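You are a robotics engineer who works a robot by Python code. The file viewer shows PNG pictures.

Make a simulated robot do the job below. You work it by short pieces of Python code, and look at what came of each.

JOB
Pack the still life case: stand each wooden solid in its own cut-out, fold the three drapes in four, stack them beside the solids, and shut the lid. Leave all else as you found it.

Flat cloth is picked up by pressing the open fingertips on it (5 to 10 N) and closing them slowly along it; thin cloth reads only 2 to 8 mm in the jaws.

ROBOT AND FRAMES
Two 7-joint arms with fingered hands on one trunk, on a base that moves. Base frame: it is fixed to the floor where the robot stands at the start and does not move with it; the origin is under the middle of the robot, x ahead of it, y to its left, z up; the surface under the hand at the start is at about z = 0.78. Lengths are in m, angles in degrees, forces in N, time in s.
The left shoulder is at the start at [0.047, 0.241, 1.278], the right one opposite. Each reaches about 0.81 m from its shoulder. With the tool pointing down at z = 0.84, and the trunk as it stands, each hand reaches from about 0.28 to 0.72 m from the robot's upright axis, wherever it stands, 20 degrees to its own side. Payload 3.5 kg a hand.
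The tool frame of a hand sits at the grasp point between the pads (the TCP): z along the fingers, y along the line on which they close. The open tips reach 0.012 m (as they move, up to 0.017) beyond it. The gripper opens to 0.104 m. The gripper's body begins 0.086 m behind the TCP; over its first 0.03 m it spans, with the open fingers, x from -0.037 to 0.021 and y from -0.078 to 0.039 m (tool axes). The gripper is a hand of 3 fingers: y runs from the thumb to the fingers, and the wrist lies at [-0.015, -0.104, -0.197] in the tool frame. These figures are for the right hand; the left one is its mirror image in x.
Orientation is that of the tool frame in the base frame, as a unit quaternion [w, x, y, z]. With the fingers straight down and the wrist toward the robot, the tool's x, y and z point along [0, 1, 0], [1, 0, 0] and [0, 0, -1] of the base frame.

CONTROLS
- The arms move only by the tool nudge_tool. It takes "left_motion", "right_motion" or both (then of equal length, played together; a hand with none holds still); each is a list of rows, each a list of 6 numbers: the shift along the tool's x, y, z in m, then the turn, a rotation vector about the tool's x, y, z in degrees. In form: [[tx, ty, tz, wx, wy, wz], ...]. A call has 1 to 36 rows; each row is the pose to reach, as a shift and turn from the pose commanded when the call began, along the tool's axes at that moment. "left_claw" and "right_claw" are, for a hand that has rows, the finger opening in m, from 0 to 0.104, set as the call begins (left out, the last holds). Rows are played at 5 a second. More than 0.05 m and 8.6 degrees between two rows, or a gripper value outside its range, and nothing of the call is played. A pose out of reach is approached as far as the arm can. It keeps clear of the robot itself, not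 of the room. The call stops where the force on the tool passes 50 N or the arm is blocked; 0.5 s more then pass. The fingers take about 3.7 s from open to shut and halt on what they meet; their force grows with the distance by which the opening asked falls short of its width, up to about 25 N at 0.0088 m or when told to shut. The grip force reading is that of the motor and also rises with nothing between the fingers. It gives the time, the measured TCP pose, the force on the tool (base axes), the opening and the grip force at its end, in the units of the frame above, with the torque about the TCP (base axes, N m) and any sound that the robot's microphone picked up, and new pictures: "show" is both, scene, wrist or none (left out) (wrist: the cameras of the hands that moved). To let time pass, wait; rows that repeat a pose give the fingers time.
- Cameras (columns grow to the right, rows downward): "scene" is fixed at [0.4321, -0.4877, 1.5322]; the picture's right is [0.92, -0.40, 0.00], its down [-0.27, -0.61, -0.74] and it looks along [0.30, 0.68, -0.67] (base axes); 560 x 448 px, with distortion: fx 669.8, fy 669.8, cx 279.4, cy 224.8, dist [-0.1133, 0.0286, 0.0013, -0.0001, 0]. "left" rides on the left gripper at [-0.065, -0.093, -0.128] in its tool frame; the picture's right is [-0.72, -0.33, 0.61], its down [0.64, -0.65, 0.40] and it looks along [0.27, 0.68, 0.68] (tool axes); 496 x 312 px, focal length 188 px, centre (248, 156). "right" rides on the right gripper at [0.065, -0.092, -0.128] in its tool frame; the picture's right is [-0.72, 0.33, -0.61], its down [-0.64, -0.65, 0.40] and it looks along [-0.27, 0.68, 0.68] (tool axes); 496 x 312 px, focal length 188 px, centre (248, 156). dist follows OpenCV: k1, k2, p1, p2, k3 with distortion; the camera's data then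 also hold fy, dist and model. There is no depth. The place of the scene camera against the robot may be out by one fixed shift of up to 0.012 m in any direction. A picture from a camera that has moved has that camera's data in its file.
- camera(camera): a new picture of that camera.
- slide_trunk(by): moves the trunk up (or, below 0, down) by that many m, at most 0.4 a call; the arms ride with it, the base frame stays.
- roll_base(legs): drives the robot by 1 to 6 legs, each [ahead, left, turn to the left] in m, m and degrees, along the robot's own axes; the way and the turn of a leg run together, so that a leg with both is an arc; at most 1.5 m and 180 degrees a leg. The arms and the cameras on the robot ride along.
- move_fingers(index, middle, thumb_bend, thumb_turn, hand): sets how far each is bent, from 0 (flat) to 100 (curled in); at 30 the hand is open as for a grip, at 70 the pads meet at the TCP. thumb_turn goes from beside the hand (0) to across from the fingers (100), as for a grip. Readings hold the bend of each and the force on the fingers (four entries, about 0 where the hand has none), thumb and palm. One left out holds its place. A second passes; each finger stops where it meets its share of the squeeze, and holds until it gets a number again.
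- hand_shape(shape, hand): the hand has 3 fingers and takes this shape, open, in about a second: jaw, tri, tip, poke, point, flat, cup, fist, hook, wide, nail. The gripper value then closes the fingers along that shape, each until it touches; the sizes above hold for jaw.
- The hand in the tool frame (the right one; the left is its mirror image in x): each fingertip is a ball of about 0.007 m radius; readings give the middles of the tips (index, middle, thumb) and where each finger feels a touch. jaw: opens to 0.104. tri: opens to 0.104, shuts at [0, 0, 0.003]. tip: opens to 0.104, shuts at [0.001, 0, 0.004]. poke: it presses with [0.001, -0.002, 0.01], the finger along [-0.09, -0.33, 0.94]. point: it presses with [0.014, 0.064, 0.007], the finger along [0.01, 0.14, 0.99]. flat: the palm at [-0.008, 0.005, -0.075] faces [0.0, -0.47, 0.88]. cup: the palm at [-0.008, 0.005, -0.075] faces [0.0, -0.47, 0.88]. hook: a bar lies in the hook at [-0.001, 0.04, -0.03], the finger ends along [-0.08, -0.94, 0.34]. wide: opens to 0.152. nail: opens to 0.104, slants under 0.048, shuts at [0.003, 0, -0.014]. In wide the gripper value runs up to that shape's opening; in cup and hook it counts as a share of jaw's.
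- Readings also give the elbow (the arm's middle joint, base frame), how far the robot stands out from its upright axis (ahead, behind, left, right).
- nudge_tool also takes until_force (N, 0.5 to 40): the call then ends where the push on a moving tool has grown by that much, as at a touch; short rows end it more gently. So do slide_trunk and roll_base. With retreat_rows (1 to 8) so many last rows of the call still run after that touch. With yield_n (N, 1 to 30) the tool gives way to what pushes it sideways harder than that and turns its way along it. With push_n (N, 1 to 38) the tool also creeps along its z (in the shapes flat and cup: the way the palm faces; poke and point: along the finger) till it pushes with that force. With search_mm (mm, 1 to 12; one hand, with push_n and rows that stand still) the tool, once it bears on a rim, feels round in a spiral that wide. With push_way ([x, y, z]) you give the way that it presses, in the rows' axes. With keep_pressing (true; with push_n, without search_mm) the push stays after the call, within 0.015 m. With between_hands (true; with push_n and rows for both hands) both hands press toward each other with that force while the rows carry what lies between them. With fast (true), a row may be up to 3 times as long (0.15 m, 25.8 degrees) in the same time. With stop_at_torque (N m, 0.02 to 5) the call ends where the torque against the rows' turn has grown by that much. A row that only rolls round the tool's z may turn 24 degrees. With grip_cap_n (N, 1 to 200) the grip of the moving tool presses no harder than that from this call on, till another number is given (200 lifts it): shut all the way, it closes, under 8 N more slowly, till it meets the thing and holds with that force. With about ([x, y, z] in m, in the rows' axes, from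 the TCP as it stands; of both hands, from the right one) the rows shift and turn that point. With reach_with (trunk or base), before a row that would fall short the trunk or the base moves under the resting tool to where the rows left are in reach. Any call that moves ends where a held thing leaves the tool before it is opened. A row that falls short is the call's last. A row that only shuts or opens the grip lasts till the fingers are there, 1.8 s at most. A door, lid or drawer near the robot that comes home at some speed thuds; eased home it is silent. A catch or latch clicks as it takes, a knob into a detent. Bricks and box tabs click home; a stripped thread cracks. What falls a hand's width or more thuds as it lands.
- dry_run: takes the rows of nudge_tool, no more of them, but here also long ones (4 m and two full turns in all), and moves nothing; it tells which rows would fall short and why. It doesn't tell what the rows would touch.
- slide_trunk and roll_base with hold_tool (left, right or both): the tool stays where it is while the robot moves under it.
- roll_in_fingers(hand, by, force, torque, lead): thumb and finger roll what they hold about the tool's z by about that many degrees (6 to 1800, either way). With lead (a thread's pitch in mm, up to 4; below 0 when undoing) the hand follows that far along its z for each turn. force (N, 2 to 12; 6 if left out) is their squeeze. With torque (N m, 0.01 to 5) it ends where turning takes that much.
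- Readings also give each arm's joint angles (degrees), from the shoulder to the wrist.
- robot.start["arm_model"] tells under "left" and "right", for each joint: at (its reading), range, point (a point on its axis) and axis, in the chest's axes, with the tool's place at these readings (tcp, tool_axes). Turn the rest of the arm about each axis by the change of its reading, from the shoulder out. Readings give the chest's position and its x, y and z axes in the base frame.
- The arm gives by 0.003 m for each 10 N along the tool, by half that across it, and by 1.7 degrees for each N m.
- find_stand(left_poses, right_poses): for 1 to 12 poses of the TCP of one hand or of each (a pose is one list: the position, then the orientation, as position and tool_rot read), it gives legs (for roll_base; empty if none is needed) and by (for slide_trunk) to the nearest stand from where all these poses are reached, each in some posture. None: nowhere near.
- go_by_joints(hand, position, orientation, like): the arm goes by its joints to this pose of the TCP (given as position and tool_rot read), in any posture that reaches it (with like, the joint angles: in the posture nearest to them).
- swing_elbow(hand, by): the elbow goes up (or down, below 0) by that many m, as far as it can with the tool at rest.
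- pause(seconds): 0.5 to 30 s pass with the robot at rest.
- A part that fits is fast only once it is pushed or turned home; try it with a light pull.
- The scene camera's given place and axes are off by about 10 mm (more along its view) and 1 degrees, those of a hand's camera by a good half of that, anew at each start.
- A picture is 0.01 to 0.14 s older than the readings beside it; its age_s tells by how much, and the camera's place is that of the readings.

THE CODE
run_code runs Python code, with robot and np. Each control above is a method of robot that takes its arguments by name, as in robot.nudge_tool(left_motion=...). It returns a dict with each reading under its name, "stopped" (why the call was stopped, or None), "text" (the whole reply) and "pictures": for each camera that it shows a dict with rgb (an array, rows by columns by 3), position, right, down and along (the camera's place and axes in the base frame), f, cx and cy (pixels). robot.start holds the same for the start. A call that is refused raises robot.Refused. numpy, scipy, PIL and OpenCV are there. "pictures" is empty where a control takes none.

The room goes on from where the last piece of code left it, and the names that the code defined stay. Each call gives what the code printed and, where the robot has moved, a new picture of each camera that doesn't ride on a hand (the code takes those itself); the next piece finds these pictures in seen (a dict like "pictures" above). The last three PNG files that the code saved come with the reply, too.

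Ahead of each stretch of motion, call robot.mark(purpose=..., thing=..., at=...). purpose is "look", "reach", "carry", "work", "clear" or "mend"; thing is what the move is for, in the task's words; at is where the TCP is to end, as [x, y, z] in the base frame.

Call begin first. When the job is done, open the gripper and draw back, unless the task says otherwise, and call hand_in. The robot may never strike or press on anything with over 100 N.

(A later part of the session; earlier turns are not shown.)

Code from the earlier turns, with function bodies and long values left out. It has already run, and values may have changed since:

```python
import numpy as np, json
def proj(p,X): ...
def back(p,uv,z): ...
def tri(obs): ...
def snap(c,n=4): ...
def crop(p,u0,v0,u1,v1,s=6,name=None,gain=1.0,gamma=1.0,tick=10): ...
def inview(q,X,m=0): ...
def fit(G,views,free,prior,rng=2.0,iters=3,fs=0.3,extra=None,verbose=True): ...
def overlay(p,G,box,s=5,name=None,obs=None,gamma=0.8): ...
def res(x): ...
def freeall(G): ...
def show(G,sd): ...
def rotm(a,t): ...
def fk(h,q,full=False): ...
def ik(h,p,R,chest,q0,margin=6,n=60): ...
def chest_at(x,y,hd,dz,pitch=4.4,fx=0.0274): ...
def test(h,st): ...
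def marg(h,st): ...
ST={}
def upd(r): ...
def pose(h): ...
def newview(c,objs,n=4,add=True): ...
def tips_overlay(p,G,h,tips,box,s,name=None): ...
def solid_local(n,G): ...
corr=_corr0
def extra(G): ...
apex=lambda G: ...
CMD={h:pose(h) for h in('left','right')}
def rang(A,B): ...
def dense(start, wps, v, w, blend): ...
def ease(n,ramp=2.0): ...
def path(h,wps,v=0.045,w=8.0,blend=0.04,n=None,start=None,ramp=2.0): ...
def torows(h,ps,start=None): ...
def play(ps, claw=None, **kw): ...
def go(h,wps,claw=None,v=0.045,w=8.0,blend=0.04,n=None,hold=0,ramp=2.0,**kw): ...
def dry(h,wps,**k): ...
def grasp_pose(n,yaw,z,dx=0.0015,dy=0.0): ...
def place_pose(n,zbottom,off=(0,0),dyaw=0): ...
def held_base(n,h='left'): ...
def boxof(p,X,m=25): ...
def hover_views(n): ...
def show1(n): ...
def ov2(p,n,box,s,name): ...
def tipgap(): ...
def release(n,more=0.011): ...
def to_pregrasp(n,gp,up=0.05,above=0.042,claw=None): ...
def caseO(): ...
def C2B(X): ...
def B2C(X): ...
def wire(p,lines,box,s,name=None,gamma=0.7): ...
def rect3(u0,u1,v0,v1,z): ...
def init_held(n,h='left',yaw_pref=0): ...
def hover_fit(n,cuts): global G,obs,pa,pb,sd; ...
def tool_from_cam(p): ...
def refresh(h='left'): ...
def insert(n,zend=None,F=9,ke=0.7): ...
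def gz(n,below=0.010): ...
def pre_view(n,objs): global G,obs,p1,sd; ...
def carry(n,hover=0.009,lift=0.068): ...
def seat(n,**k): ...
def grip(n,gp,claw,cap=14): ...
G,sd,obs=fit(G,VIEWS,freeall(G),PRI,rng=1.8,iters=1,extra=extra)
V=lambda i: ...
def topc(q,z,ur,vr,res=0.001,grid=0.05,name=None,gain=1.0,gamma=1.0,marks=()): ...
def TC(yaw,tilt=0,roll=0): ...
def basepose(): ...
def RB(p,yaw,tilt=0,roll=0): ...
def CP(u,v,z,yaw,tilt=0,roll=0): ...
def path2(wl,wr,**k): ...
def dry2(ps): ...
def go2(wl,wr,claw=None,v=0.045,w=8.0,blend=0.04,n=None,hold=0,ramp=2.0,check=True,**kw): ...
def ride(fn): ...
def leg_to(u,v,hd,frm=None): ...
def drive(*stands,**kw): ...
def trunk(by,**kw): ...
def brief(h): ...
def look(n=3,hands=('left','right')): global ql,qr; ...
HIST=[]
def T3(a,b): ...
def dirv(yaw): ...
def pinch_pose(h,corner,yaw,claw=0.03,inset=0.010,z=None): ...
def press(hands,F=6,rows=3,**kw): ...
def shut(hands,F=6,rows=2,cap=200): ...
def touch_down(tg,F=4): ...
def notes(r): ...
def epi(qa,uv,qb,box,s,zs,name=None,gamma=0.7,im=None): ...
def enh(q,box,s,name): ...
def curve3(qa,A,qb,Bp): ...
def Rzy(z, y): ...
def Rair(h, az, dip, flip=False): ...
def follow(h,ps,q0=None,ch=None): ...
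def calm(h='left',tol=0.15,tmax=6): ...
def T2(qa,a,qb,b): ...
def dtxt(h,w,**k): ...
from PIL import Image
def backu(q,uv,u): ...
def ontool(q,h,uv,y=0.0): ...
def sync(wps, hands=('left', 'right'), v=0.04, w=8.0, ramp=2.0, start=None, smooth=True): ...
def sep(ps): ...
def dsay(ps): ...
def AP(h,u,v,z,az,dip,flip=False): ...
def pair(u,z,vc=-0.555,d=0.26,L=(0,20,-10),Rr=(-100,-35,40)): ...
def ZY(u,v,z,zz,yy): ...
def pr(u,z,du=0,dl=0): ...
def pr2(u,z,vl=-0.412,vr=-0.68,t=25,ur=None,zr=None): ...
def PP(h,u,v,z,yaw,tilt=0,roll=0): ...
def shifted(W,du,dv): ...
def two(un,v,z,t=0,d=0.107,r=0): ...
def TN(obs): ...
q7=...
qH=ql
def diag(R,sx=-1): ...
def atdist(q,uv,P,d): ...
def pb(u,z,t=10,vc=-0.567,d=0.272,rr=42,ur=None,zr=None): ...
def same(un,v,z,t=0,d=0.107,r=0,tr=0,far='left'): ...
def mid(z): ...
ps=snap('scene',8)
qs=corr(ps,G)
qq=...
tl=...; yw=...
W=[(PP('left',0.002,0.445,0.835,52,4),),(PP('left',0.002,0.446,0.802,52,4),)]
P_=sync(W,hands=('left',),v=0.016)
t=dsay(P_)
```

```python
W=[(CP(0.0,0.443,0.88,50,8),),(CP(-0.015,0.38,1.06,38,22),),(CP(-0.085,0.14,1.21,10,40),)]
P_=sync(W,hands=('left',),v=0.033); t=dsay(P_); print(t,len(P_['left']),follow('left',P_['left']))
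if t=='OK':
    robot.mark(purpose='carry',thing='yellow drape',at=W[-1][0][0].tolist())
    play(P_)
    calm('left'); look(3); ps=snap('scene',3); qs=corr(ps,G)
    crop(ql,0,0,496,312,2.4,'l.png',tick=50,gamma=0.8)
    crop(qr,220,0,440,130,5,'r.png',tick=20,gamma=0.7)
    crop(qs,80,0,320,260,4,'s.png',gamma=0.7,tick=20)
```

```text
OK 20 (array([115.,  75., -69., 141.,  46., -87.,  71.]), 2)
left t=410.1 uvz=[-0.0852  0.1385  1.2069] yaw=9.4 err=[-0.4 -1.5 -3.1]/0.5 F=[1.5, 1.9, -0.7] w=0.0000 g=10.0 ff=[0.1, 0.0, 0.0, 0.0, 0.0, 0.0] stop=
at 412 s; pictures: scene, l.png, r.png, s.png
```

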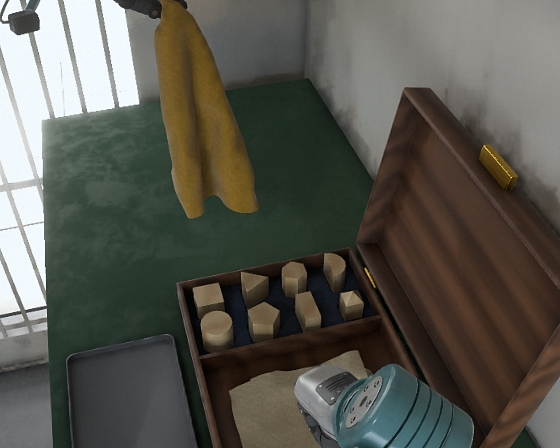

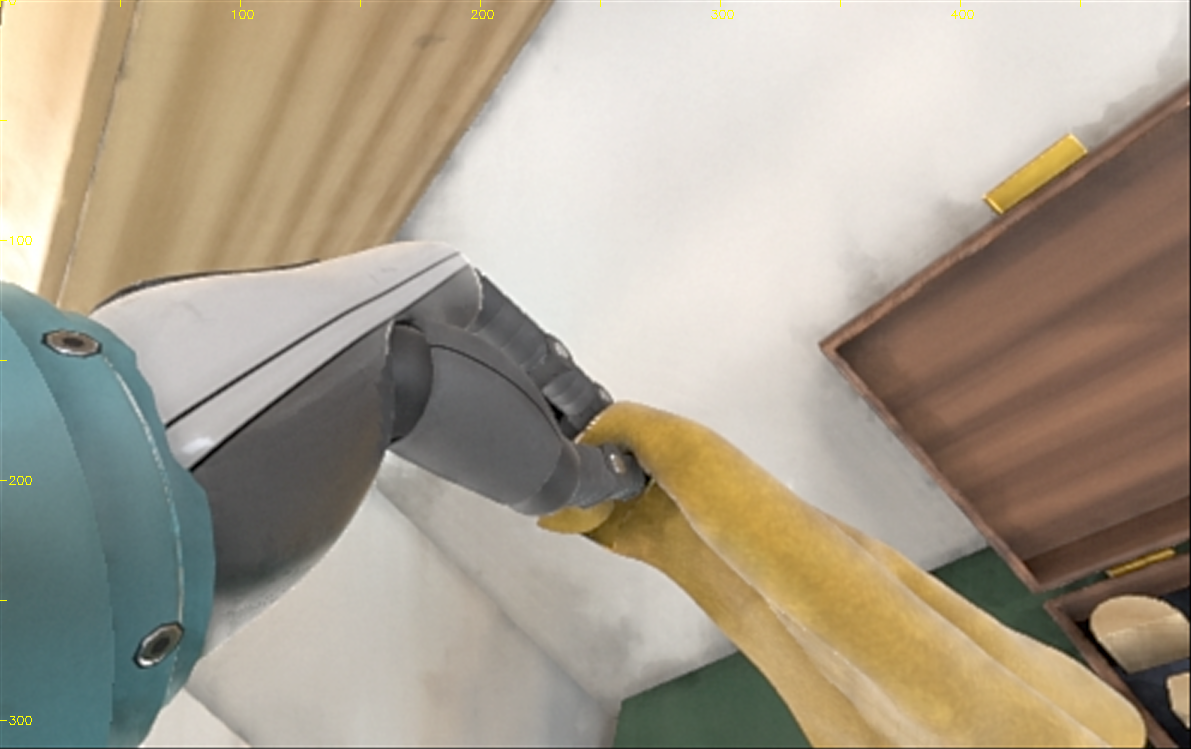

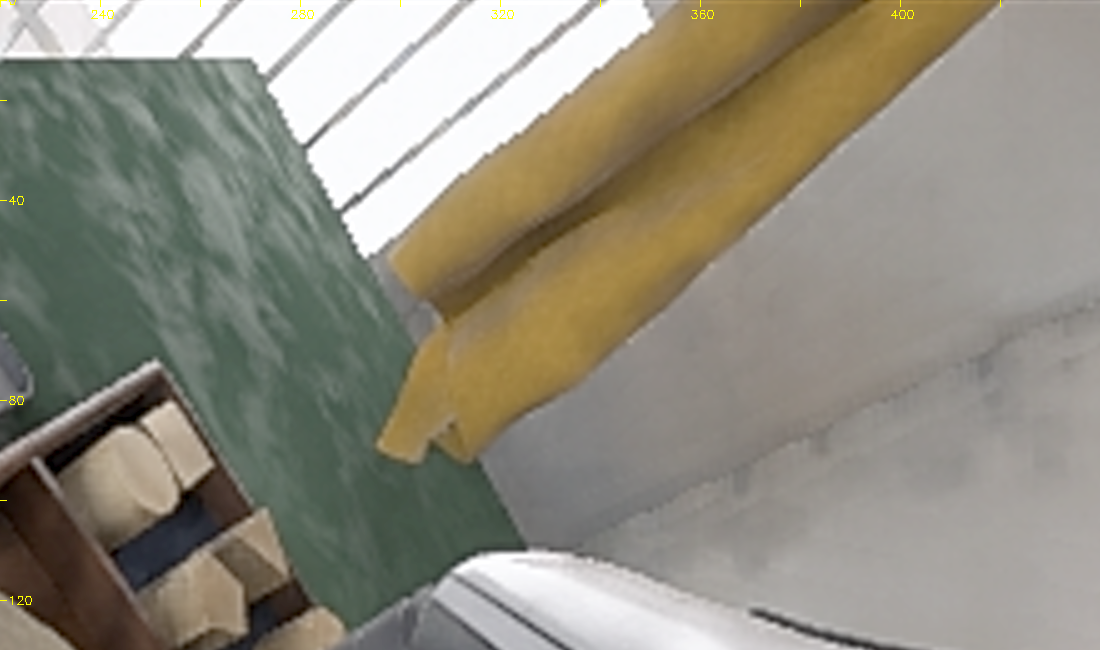

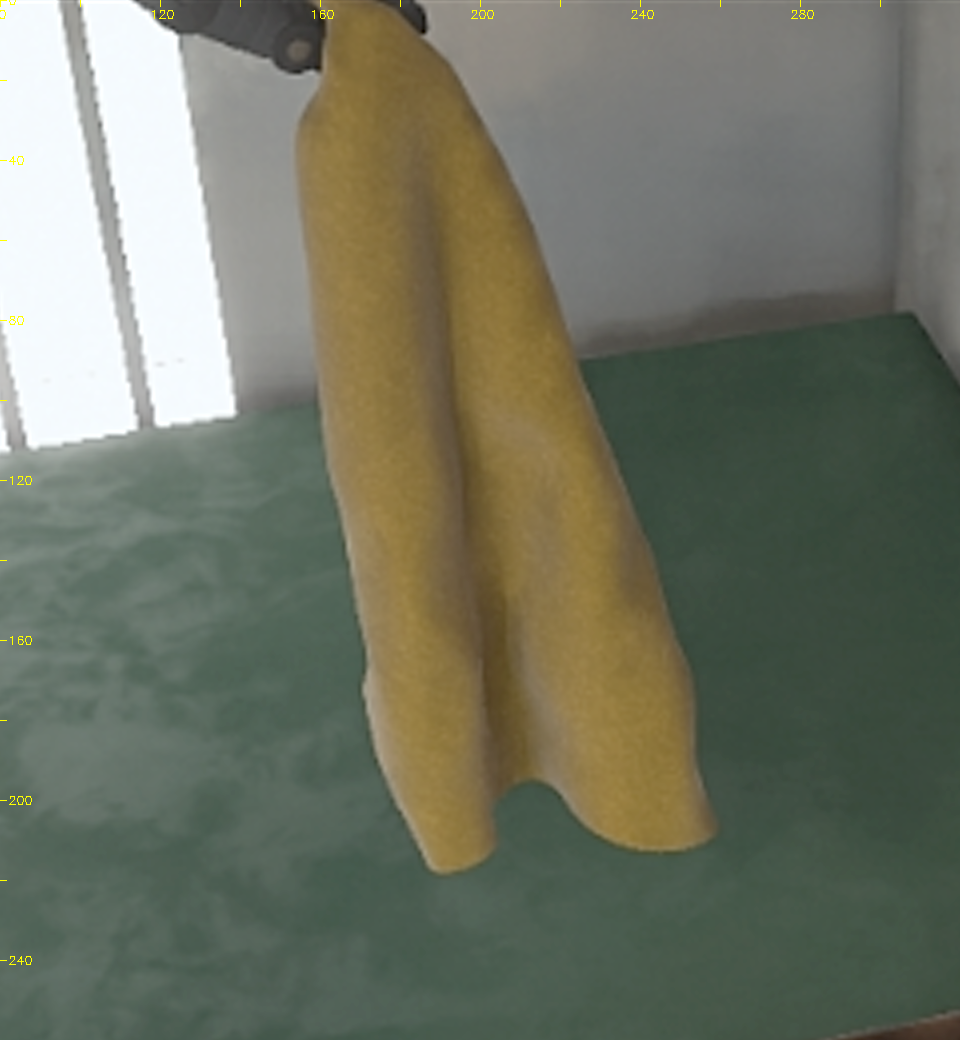

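```python
for yw,tl,rl in((80,30,-15),(75,30,-25),(65,35,-20),(60,35,-30)):
    W=[(CP(-0.07,0.14,1.235,yw,tl,rl),AP('right',-0.14,-0.03,0.985,45,20,True))]
    P_=sync(W,v=0.035,w=7); t=dsay(P_); print(yw,t,len(P_['left']))
    if t=='OK': break
if t=='OK':
    robot.mark(purpose='reach',thing='yellow drape',at=W[-1][1][0].tolist())
    play(P_,{'right':0.034})
    calm('right',tmax=8); look(3); ps=snap('scene',3); qs=corr(ps,G)
    crop(ql,150,100,496,312,3.2,'l.png',tick=50,gamma=0.8)
    crop(qr,150,60,450,312,3.8,'r.png',tick=20,gamma=0.7)
    crop(qs,80,0,320,260,4,'s.png',gamma=0.7,tick=20)
```

```text
80 OK 13
left t=415.5 uvz=[-0.07    0.1385  1.2315] yaw=79.6 err=[-0.2 -1.5 -3.5]/0.5 F=[1.3, 1.3, -0.2] w=0.0000 g=10.1 ff=[0.1, 0.1, 0.1, 0.1, 0.0, 0.0] stop=
right t=415.5 uvz=[-0.1413 -0.0303  0.9819] yaw=135.0 err=[-1.3 -0.2 -3.1]/0.1 F=[-2.4, 2.9, 4.6] w=0.0322 g=0.1 ff=[0.0, 0.0, 0.1, 0.1, 0.0, 0.1] stop=
at 416 s; pictures: scene, l.png, r.png, s.png
```

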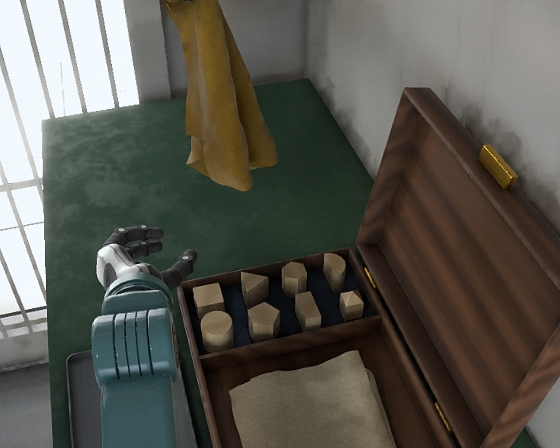

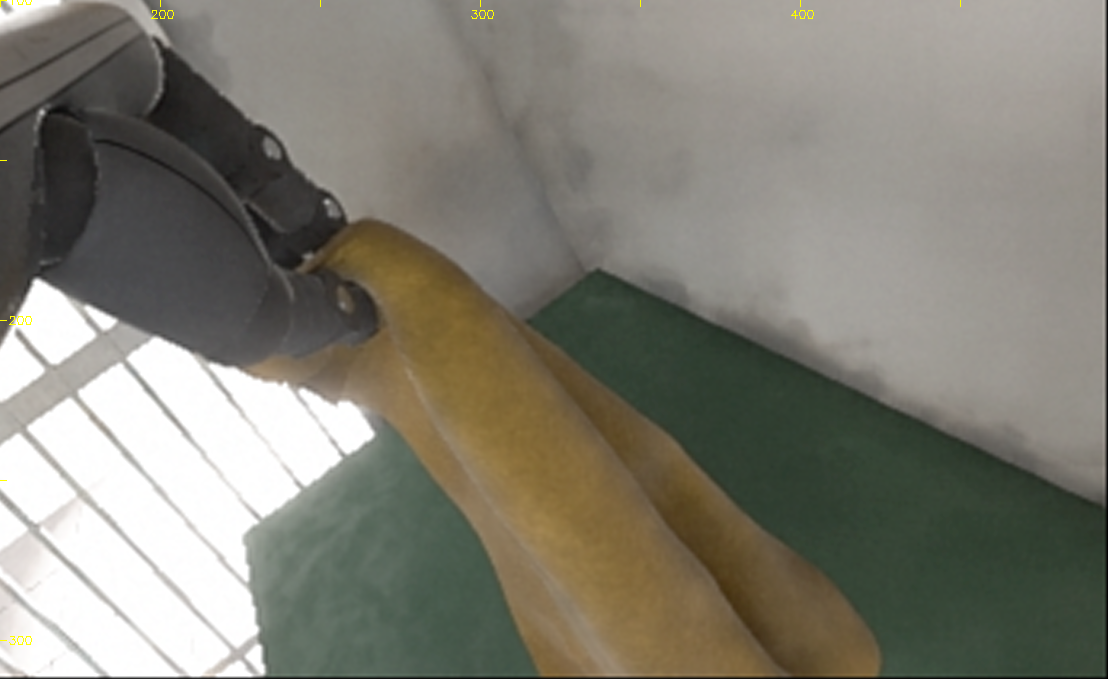

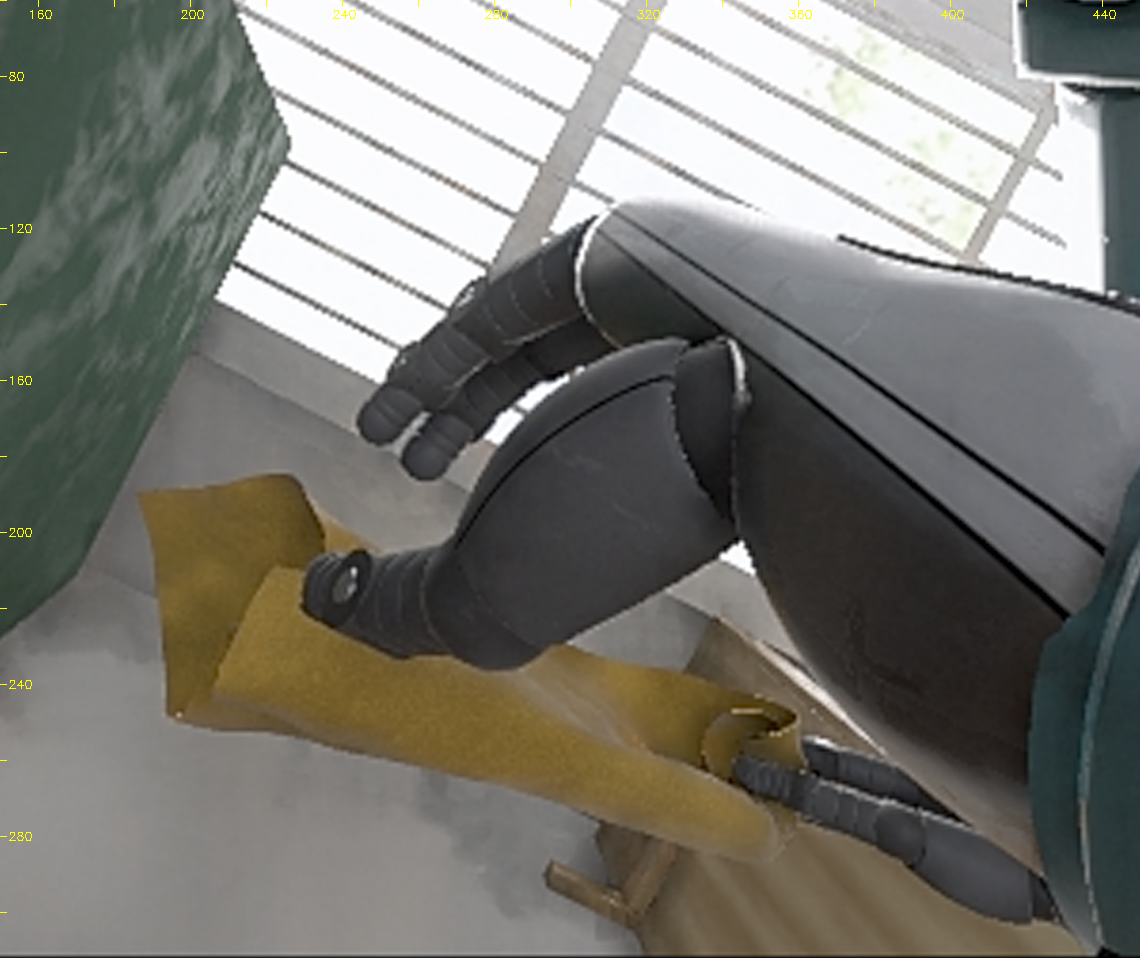

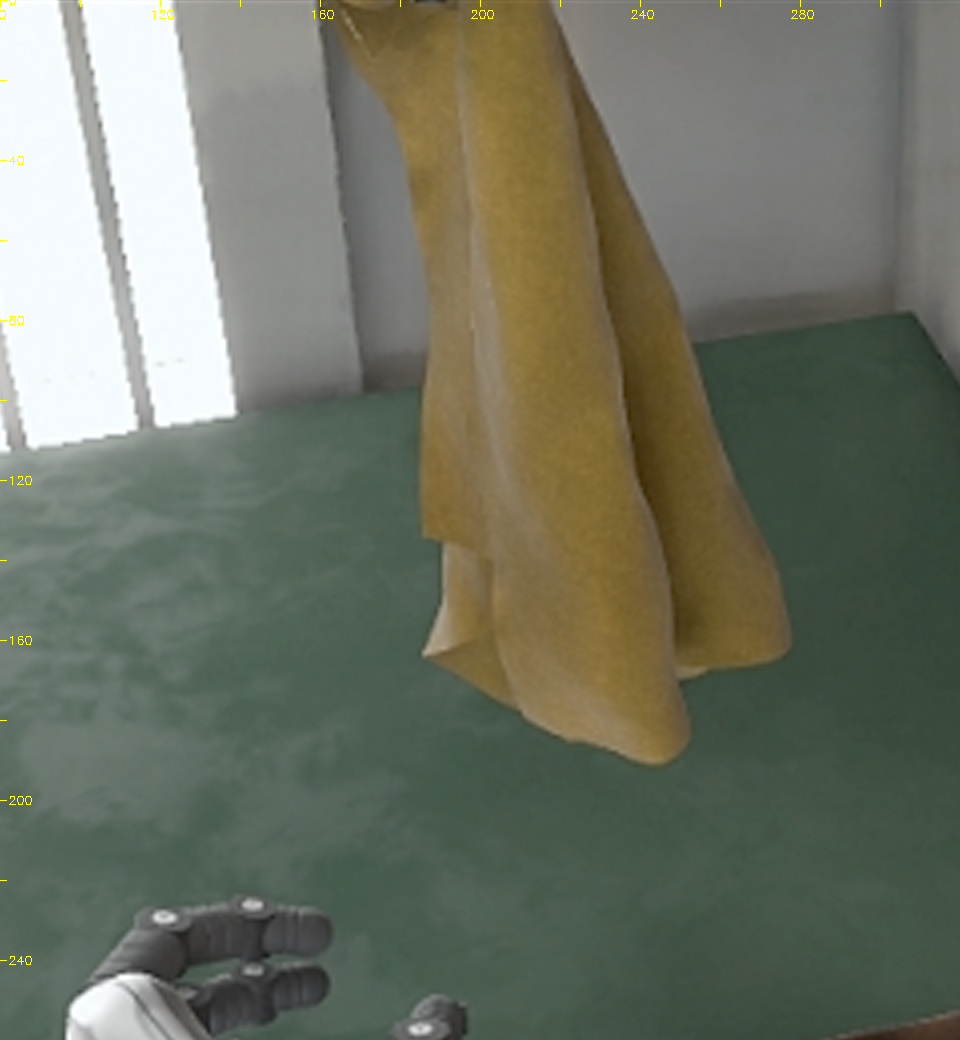

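```python
look(8); ps=snap('scene',8); qs=corr(ps,G)
for nm,a,b in [('near flap corner',(210,177),(221,209)),('near flap bottom',(245,191),(206,243)),('fold end',(185.5,164),(226,185))]:
    print(nm,T2(qs,a,qr,b))
print('left edge',curve3(qs,[(180,35),(183,55),(186,75),(185,100)],qr,[(355,244),(325,237),(295,230),(270,224)]))
for z in(1.0,1.02,1.04,1.06): X=back(qs,np.array((185.5,134.)),z); print(z,B2C(X).round(3),np.linalg.norm(X-pose('left')[0]).round(3),proj(qr,X).round())
o=None
for uv in[(185.5,134),(210,177),(203,140),(203,158),(190,136)]: o=epi(qs,np.array(uv,float),qr,(175,170,330,270),7,np.arange(0.9,1.1,0.02),None,0.7,o)
Image.fromarray(o).save('r.png')
crop(qs,170,90,290,200,8,'s.png',gamma=0.7)
```

```text
near flap corner ([-0.0659, 0.1045, 0.9693], [0.9, 0.2, 0.5, -0.6])
near flap bottom ([-0.0283, 0.0595, 0.9716], [0.8, 0.3, 0.6, -0.6])
fold end ([-0.092, 0.1588, 0.9575], [0.3, 0.0, 0.1, -0.2])
left edge [[-0.0803  0.1641  1.152   0.    ]
 [-0.0809  0.1496  1.1318  0.1   ]
 [-0.0813  0.1357  1.1112  0.    ]
 [-0.0894  0.1044  1.0949  0.    ]]
1.0 [-0.086  0.171  1.   ] 0.234 [244. 196.]
1.02 [-0.09   0.141  1.02 ] 0.212 [254. 203.]
1.04 [-0.093  0.112  1.04 ] 0.195 [266. 212.]
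1.06 [-0.096  0.083  1.06 ] 0.182 [280. 222.]
at 416 s; pictures: r.png, s.png
```

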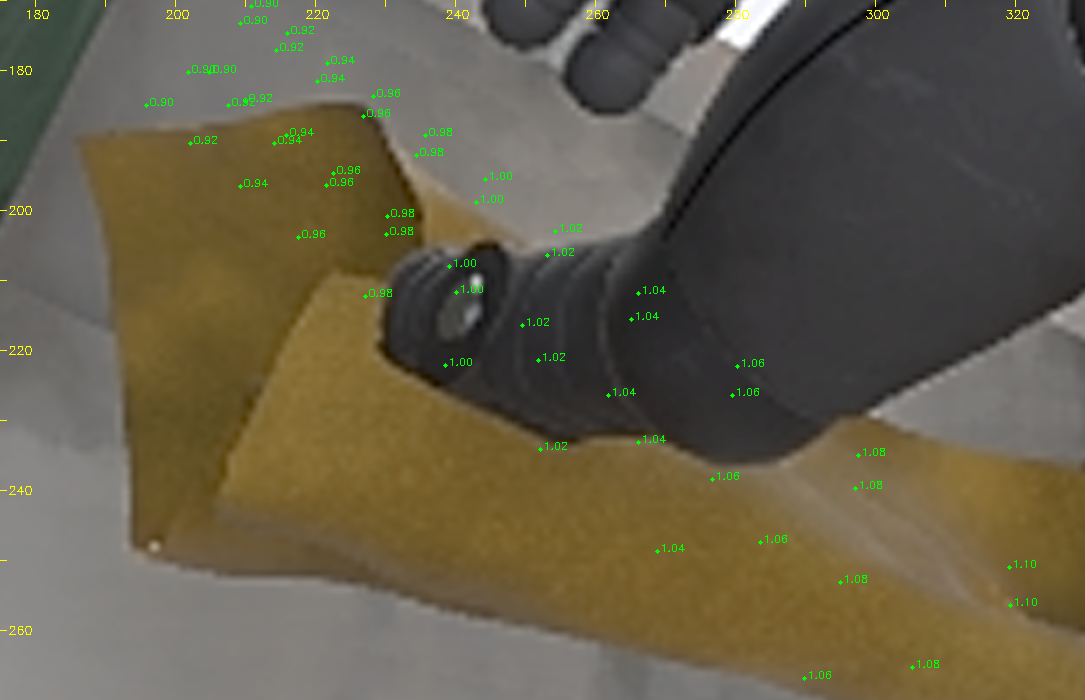

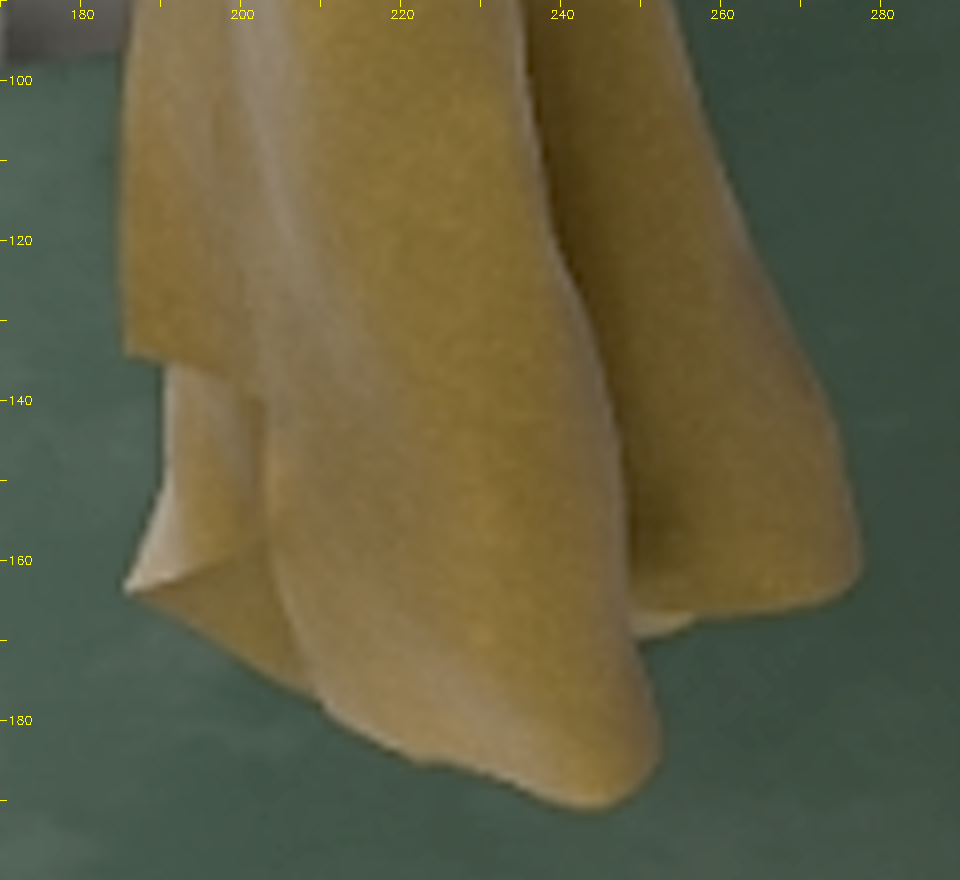

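```python
for az in(12,20,28,35):
    Rg=Rair('right',az,18,True); d=dirv(az)
    W=[((C2B([-0.088-0.055*d[0],0.125-0.055*d[1],1.055]),Rg),)]
    t=dsay(sync(W+[((C2B([-0.07,0.13,1.045]),Rg),)],hands=('right',))); print(az,t)
    if t=='OK': break
if t=='OK':
    robot.mark(purpose='reach',thing='yellow drape',at=C2B([-0.07,0.13,1.045]).tolist())
    play(sync(W,hands=('right',),v=0.035))
    calm('right'); look(6); ps=snap('scene',4); qs=corr(ps,G)
    crop(qr,140,110,340,280,5.5,'r.png',gamma=0.7)
    crop(qs,130,70,290,200,6,'s.png',gamma=0.7)
```

```text
12 right hand would fall short: row 4, 5, 6, 7, 8, 9 (row 4: joint 5 at its end (1 is at the shoulder); short by 0.007 m and 1.0 degr
20 right hand would fall short: row 5, 6, 7 (row 5: joint 5 at its end (1 is at the shoulder); short by 0.039 m and 5.0 degrees; anot
28 OK
right t=418.2 uvz=[-0.1383  0.0983  1.0516] yaw=118.3 err=[-1.8 -0.7 -3.4]/0.4 F=[-2.9, 2.2, 5.0] w=0.0322 g=0.1 ff=[0.0, 0.1, 0.0, 0.0, 0.0, 0.1] stop=
at 419 s; pictures: scene, r.png, s.png
```

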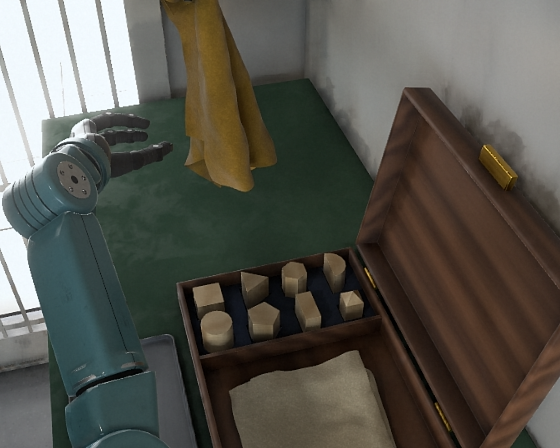

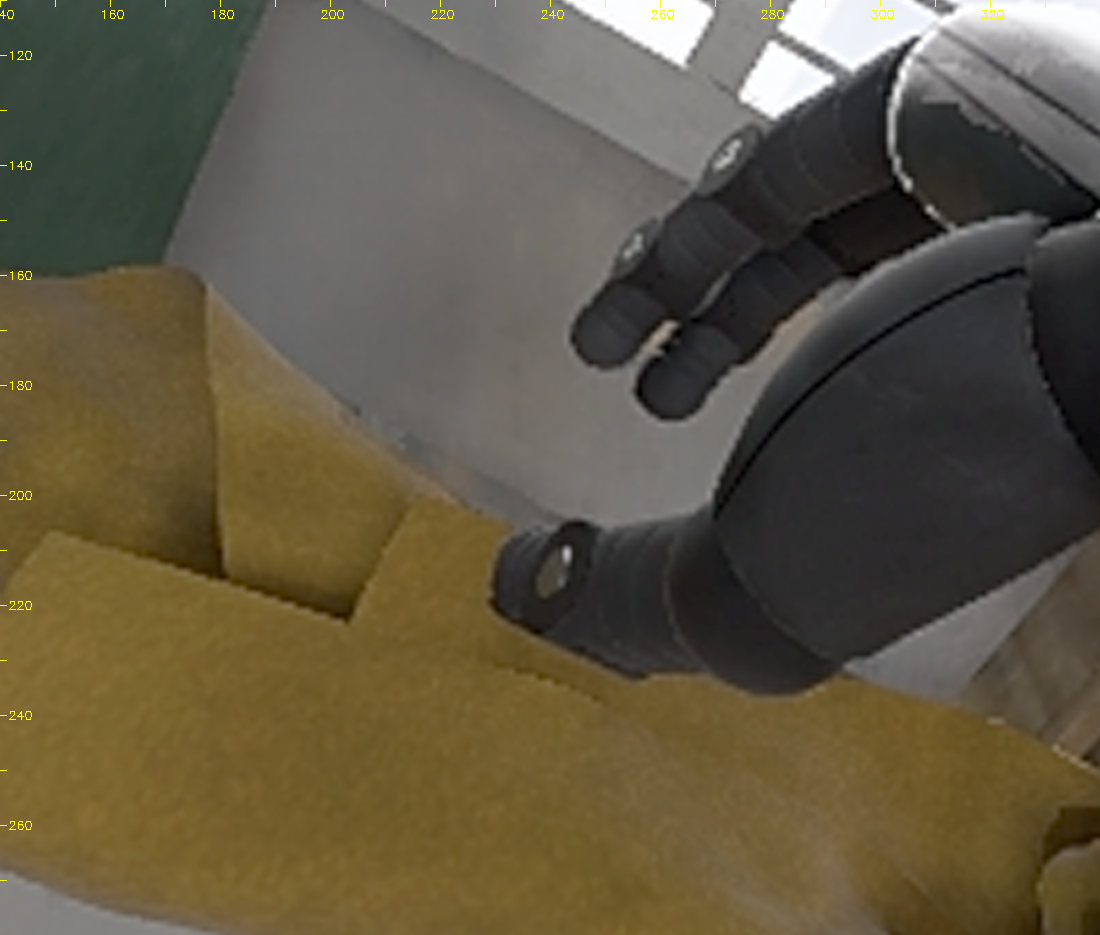

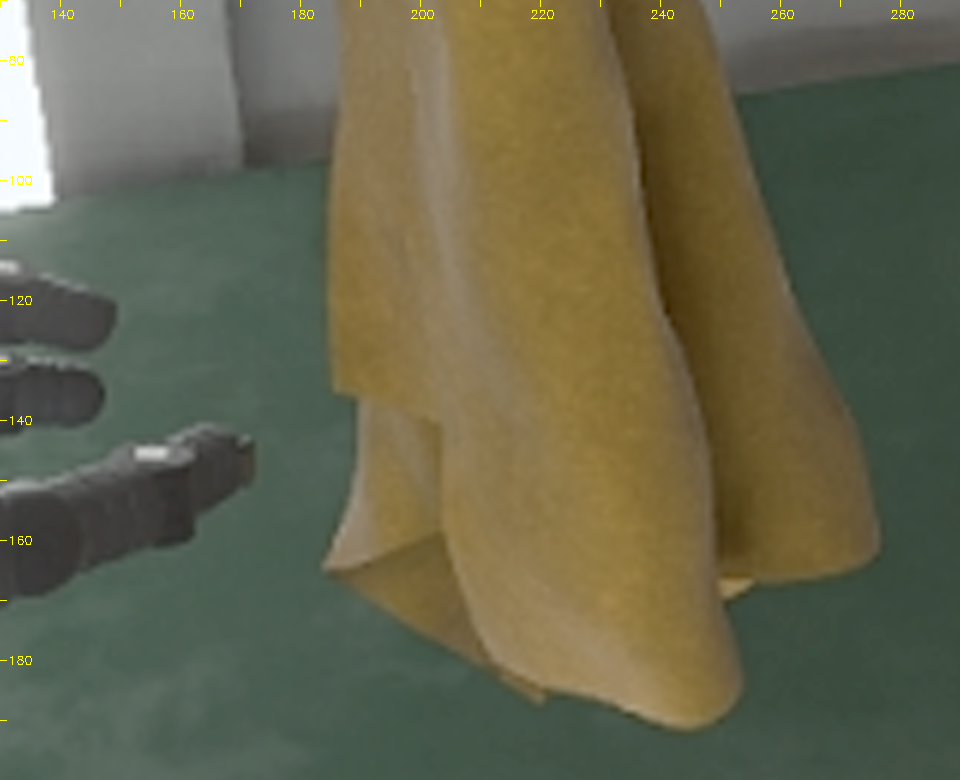

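```python
print('Y1',T2(qs,(185.7,135),qr,(215,201)))
print('low',curve3(qs,[(192,136.5),(198,138.5),(203,140)],qr,[(215,201),(209,212),(203,223),(198,232)]))
print('edge',curve3(qs,[(185,120),(185.5,100),(187,80)],qr,[(215,201),(231,205),(260,218),(293,231),(320,241)]))
print('fold end',T2(qs,(184,165),qr,(177,161)))
print('fold sil',curve3(qs,[(189,153),(189.7,145),(190,138)],qr,[(177,161),(193,178),(205,187),(222,200),(235,208)]))
print('fold low',curve3(qs,[(192,163),(203,159)],qr,[(177,161),(179,190),(180,215)]))
print('Y2',T2(qs,(210,177),qr,(149,207)),T2(qs,(214,182),qr,(149,207)),curve3(qs,[(205,163),(203.5,142)],qr,[(149,207),(180,215),(203,223),(230,231),(250,239)]))
crop(qr,170,150,260,250,10,'r.png',gamma=0.6)
```

```text
Y1 ([-0.091, 0.1265, 1.0287], [-0.0, -0.0, -0.0, 0.0])
low [[-0.0837  0.1208  1.0286  0.    ]
 [-0.0769  0.114   1.0287  0.    ]
 [-0.0713  0.1089  1.0287  0.    ]]
edge [[-0.0886  0.1368  1.045   0.    ]
 [-0.084   0.1469  1.0688  0.    ]
 [-0.0779  0.1586  1.0907  0.2   ]]
fold end ([-0.0961, 0.1537, 0.9617], [-0.7, -0.7, -1.2, 0.4])
fold sil [[-0.0847  0.1684  0.9686  0.    ]
 [-0.0835  0.159   0.9886  0.    ]
 [-0.0823  0.1573  1.0014  0.    ]]
fold low [[-0.0877  0.1186  0.9877  0.    ]
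 [-0.0741  0.1058  1.0008  0.    ]]
Y2 ([-0.0674, 0.099, 0.9728], [0.5, 0.8, 1.3, -0.3]) ([-0.0648, 0.0975, 0.9695], [-1.2, -1.9, -3.3, 0.9]) [[-0.0727  0.1003  0.9978  0.    ]
 [-0.0709  0.1086  1.0256  0.    ]]
at 419 s; pictures: r.png
```

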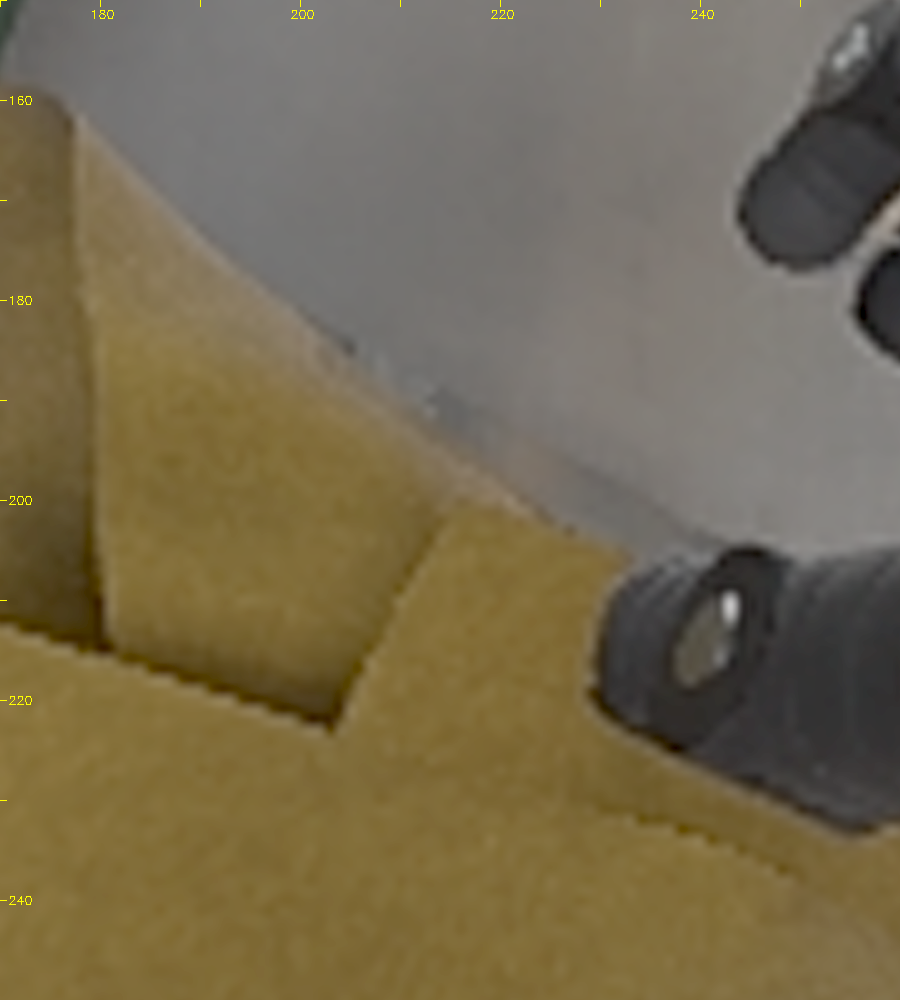

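```python
qRa=HIST[-2]['right']; print(B2C(np.array(qRa['position'])).round(3),B2C(np.array(qr['position'])).round(3))
crop(qr,70,120,220,300,5.5,'r.png',gamma=0.6)
for z in(0.86,0.88,0.90,0.92): X=back(qRa,np.array((186.5,189.5)),z); print(z,B2C(X).round(3),proj(qr,X).round(),proj(qs,X).round())
print(ST['left_joint angles'],ST['right_joint angles'])
for yw in(100,120,140):
    print(yw,[dtxt('left',[CP(-0.07,0.14,1.235,yw,t,r)])[:28] for t,r in((30,-15),(10,-25),(-10,-35),(-25,-45))])
```

```text
[-0.176 -0.203  0.963] [-0.221 -0.057  1.027]
0.86 [0.012 0.33  0.86 ] [157. 153.] [234. 141.]
0.88 [-0.025  0.226  0.88 ] [140. 158.] [225. 171.]
0.9 [-0.061  0.123  0.9  ] [104. 169.] [215. 207.]
0.92 [-0.098  0.019  0.92 ] [ -4. 202.] [203. 251.]
[158.1, 26.6, -126.8, 107.8, 80.4, -115.1, 131.5] [68.8, -8.2, -71.4, 103.0, -159.4, 51.9, 138.7]
100 ['OK', 'OK', 'OK', 'OK']
120 ['(row 5: joint 3, 6 at its en', 'OK', 'OK', '(row 9: joint 1, 7 at its en']
140 ['(row 5: joint 3, 6 at its en', '(row 7: joint 3, 6 at its en', '(row 9: joint 3, 7 at its en', '(row 8: joint 1, 3, 7 at its']
at 419 s; pictures: scene, r.png
```

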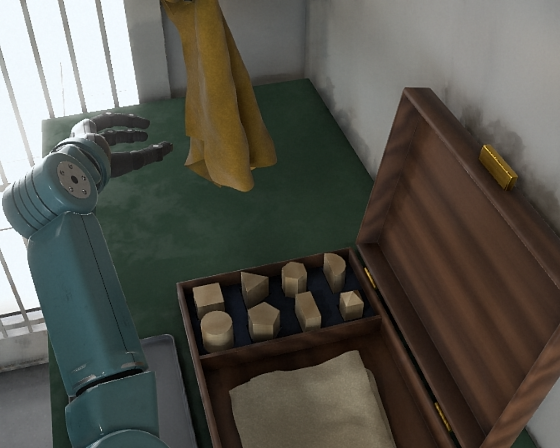

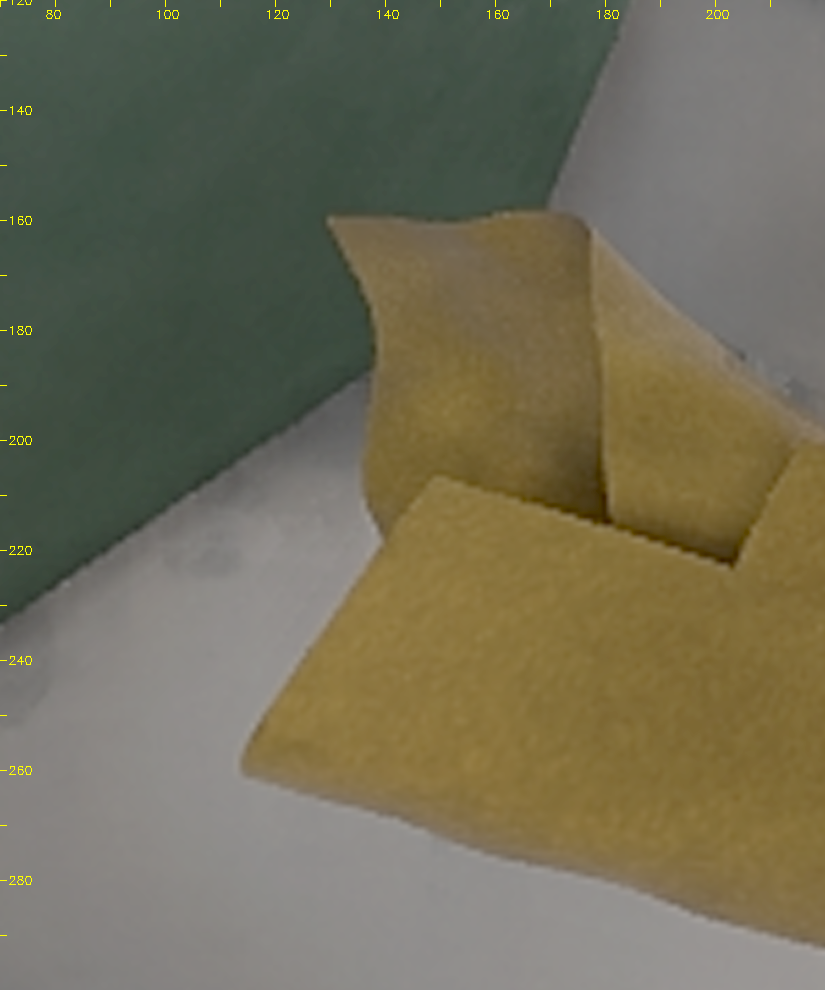

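```python
print('Z',T2(qs,(220.7,187.7),qr,(129.3,159.3)))
print('edge a',curve3(qs,[(214,182.5),(205,177),(195,171)],qr,[(129.3,159.3),(150,160.5),(165,158.5),(175,159.5),(177,161)]))
print('edge b',curve3(qr,[(134,168),(138,180),(137,195),(136,208)],qRa,[(186.5,189.5),(190,205),(192,225),(193.5,248)]))
```

```text
Z ([-0.0416, 0.1849, 0.8851], [-0.7, -1.4, -1.9, 0.2])
edge a [[-0.0509  0.1802  0.8982  0.    ]
 [-0.0648  0.1719  0.9182  0.    ]
 [-0.0792  0.167   0.9362  0.    ]]
edge b [[-2.710e-02  1.933e-01  8.939e-01  1.000e-01]
 [-1.250e-02  1.912e-01  9.068e-01  2.000e-01]
 [-8.000e-04  1.748e-01  9.210e-01  2.000e-01]
 [ 8.700e-03  1.615e-01  9.323e-01  2.000e-01]]
at 419 s; pictures: none, as the robot has not moved
```

```python
Z0=np.array([-0.0416,0.1849,0.8851]); L0=CMD['left']
best=None
for dv,az,dp in((-0.05,27,5),(-0.09,27,5),(-0.05,35,8),(-0.09,35,8),(-0.13,27,5)):
    sh=np.array([0,dv,0.065]); Zn=Z0+sh; d=dirv(az); Rg=Rair('right',az,dp,True)
    Ln=(L0[0]+C2B(sh)-C2B([0,0,0]),L0[1])
    pre=(C2B([Zn[0]-0.065*d[0],Zn[1]-0.065*d[1],Zn[2]+0.018]),Rg); fin=(C2B([Zn[0],Zn[1],Zn[2]+0.028]),Rg)
    via=(C2B([-0.15,0.095+dv/2,1.0]),Rair('right',(28+az)/2,12,True)); Lm=((L0[0]+Ln[0])/2,L0[1])
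    t=dsay(sync([(Lm,via),(Ln,pre),(Ln,fin)],v=0.025)); print(dv,az,dp,t[:150])
    if t=='OK': best=1; break
if best:
    robot.mark(purpose='reach',thing='yellow drape',at=fin[0].tolist())
    play(sync([(Lm,via),(Ln,pre)],v=0.02),{'right':0.036})
    calm('right',tmax=8); look(5); ps=snap('scene',4); qs=corr(ps,G)
    crop(qr,170,120,340,280,6,'r.png',gamma=0.7)
    crop(qs,130,70,290,220,6,'s.png',gamma=0.7)
```

```text
-0.05 27 5 right hand would fall short: row 3, 4, 5, 6, 7 (row 3: joint 5 at its end (1 is at the shoulder); short by 0.018 m and 2.0 degrees
-0.09 27 5 right hand would fall short: row 4, 5 (row 4: the arm would meet the robot's body; short by 0.02 m and 2.0 degrees; another postur
-0.05 35 8 OK
left t=420.7 uvz=[-0.0697  0.0881  1.2969] yaw=79.6 err=[ 0.  -1.9 -3.1]/0.5 F=[1.6, 2.7, 0.1] w=0.0000 g=10.0 ff=[0.0, 0.1, 0.0, 0.1, 0.0, 0.0] stop=
right t=420.7 uvz=[-0.0962  0.097   0.9647] yaw=124.9 err=[-1.4 -0.4 -3.4]/0.2 F=[-3.9, 3.1, 5.4] w=0.0351 g=0.1 ff=[0.0, 0.0, 0.1, 0.1, 0.0, 0.0] stop=
at 422 s; pictures: scene, r.png, s.png
```

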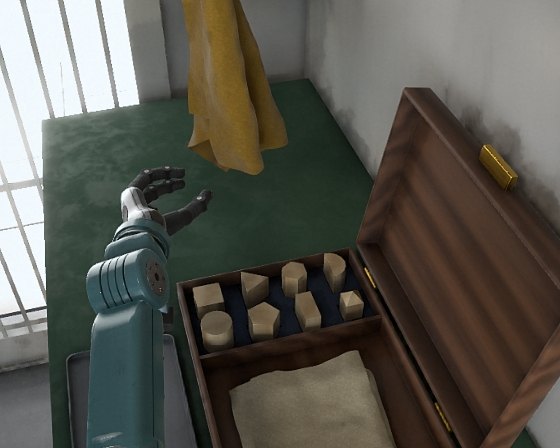

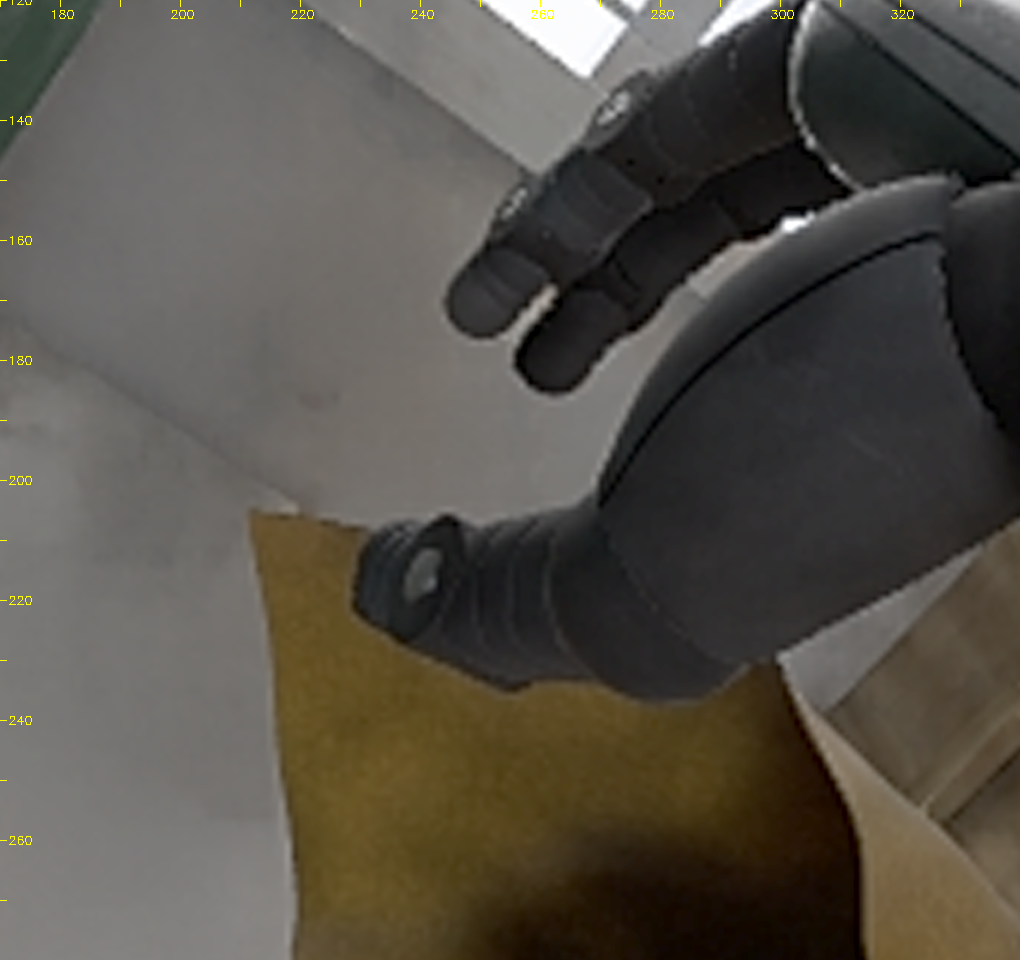

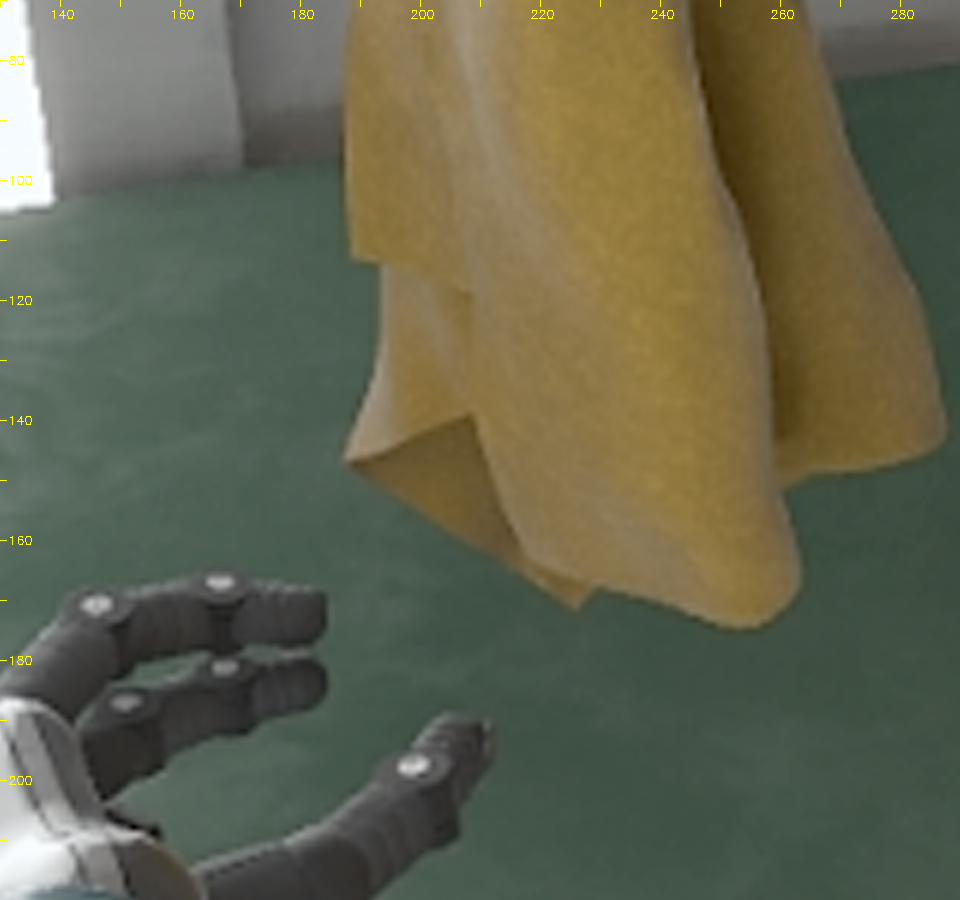

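```python
X,e=tri([(qs,(226,171.7)),(qr,(211.3,205))]); Z=B2C(X); print(Z.round(4),np.array(e).ravel())
ea=curve3(qs,[(217,164.5),(205,157.5)],qr,[(211.3,205),(230,208),(260,215),(298,231)]); print(ea)
tgt=Z+np.array([0.002,-0.002,0.026]); err=B2C(pose('right')[0])-B2C(CMD['right'][0])
fin=(C2B(tgt-err)-Rg@np.array([-0.001,0,0.004]),Rg)
P_=sync([(fin,)],hands=('right',),v=0.016); t=dsay(P_); print(t)
if t=='OK' and np.abs(np.array(e)).max()<2.5:
    play(P_)
    calm('right'); look(3); a=crop(qr,190,130,310,240,6,None,gamma=0.7); ps=snap('scene',3); qs=corr(ps,G)
    crop(qs,160,110,280,220,7,'s.png',gamma=0.7); Image.fromarray(a).save('r.png')
```

```text
[-0.0405  0.1347  0.9512] [-0.7 -0.3 -0.8  0.6]
[[-0.0519  0.1314  0.9682  0.    ]
 [-0.0694  0.1191  0.9927  0.    ]]
OK
right t=423.3 uvz=[-0.0417  0.1309  0.9769] yaw=124.9 err=[-1.2  0.2 -3.2]/0.2 F=[-3.7, 2.7, 5.5] w=0.0351 g=0.1 ff=[0.0, 0.0, 0.1, 0.1, 0.1, 0.1] stop=
at 423 s; pictures: scene, s.png, r.png
```

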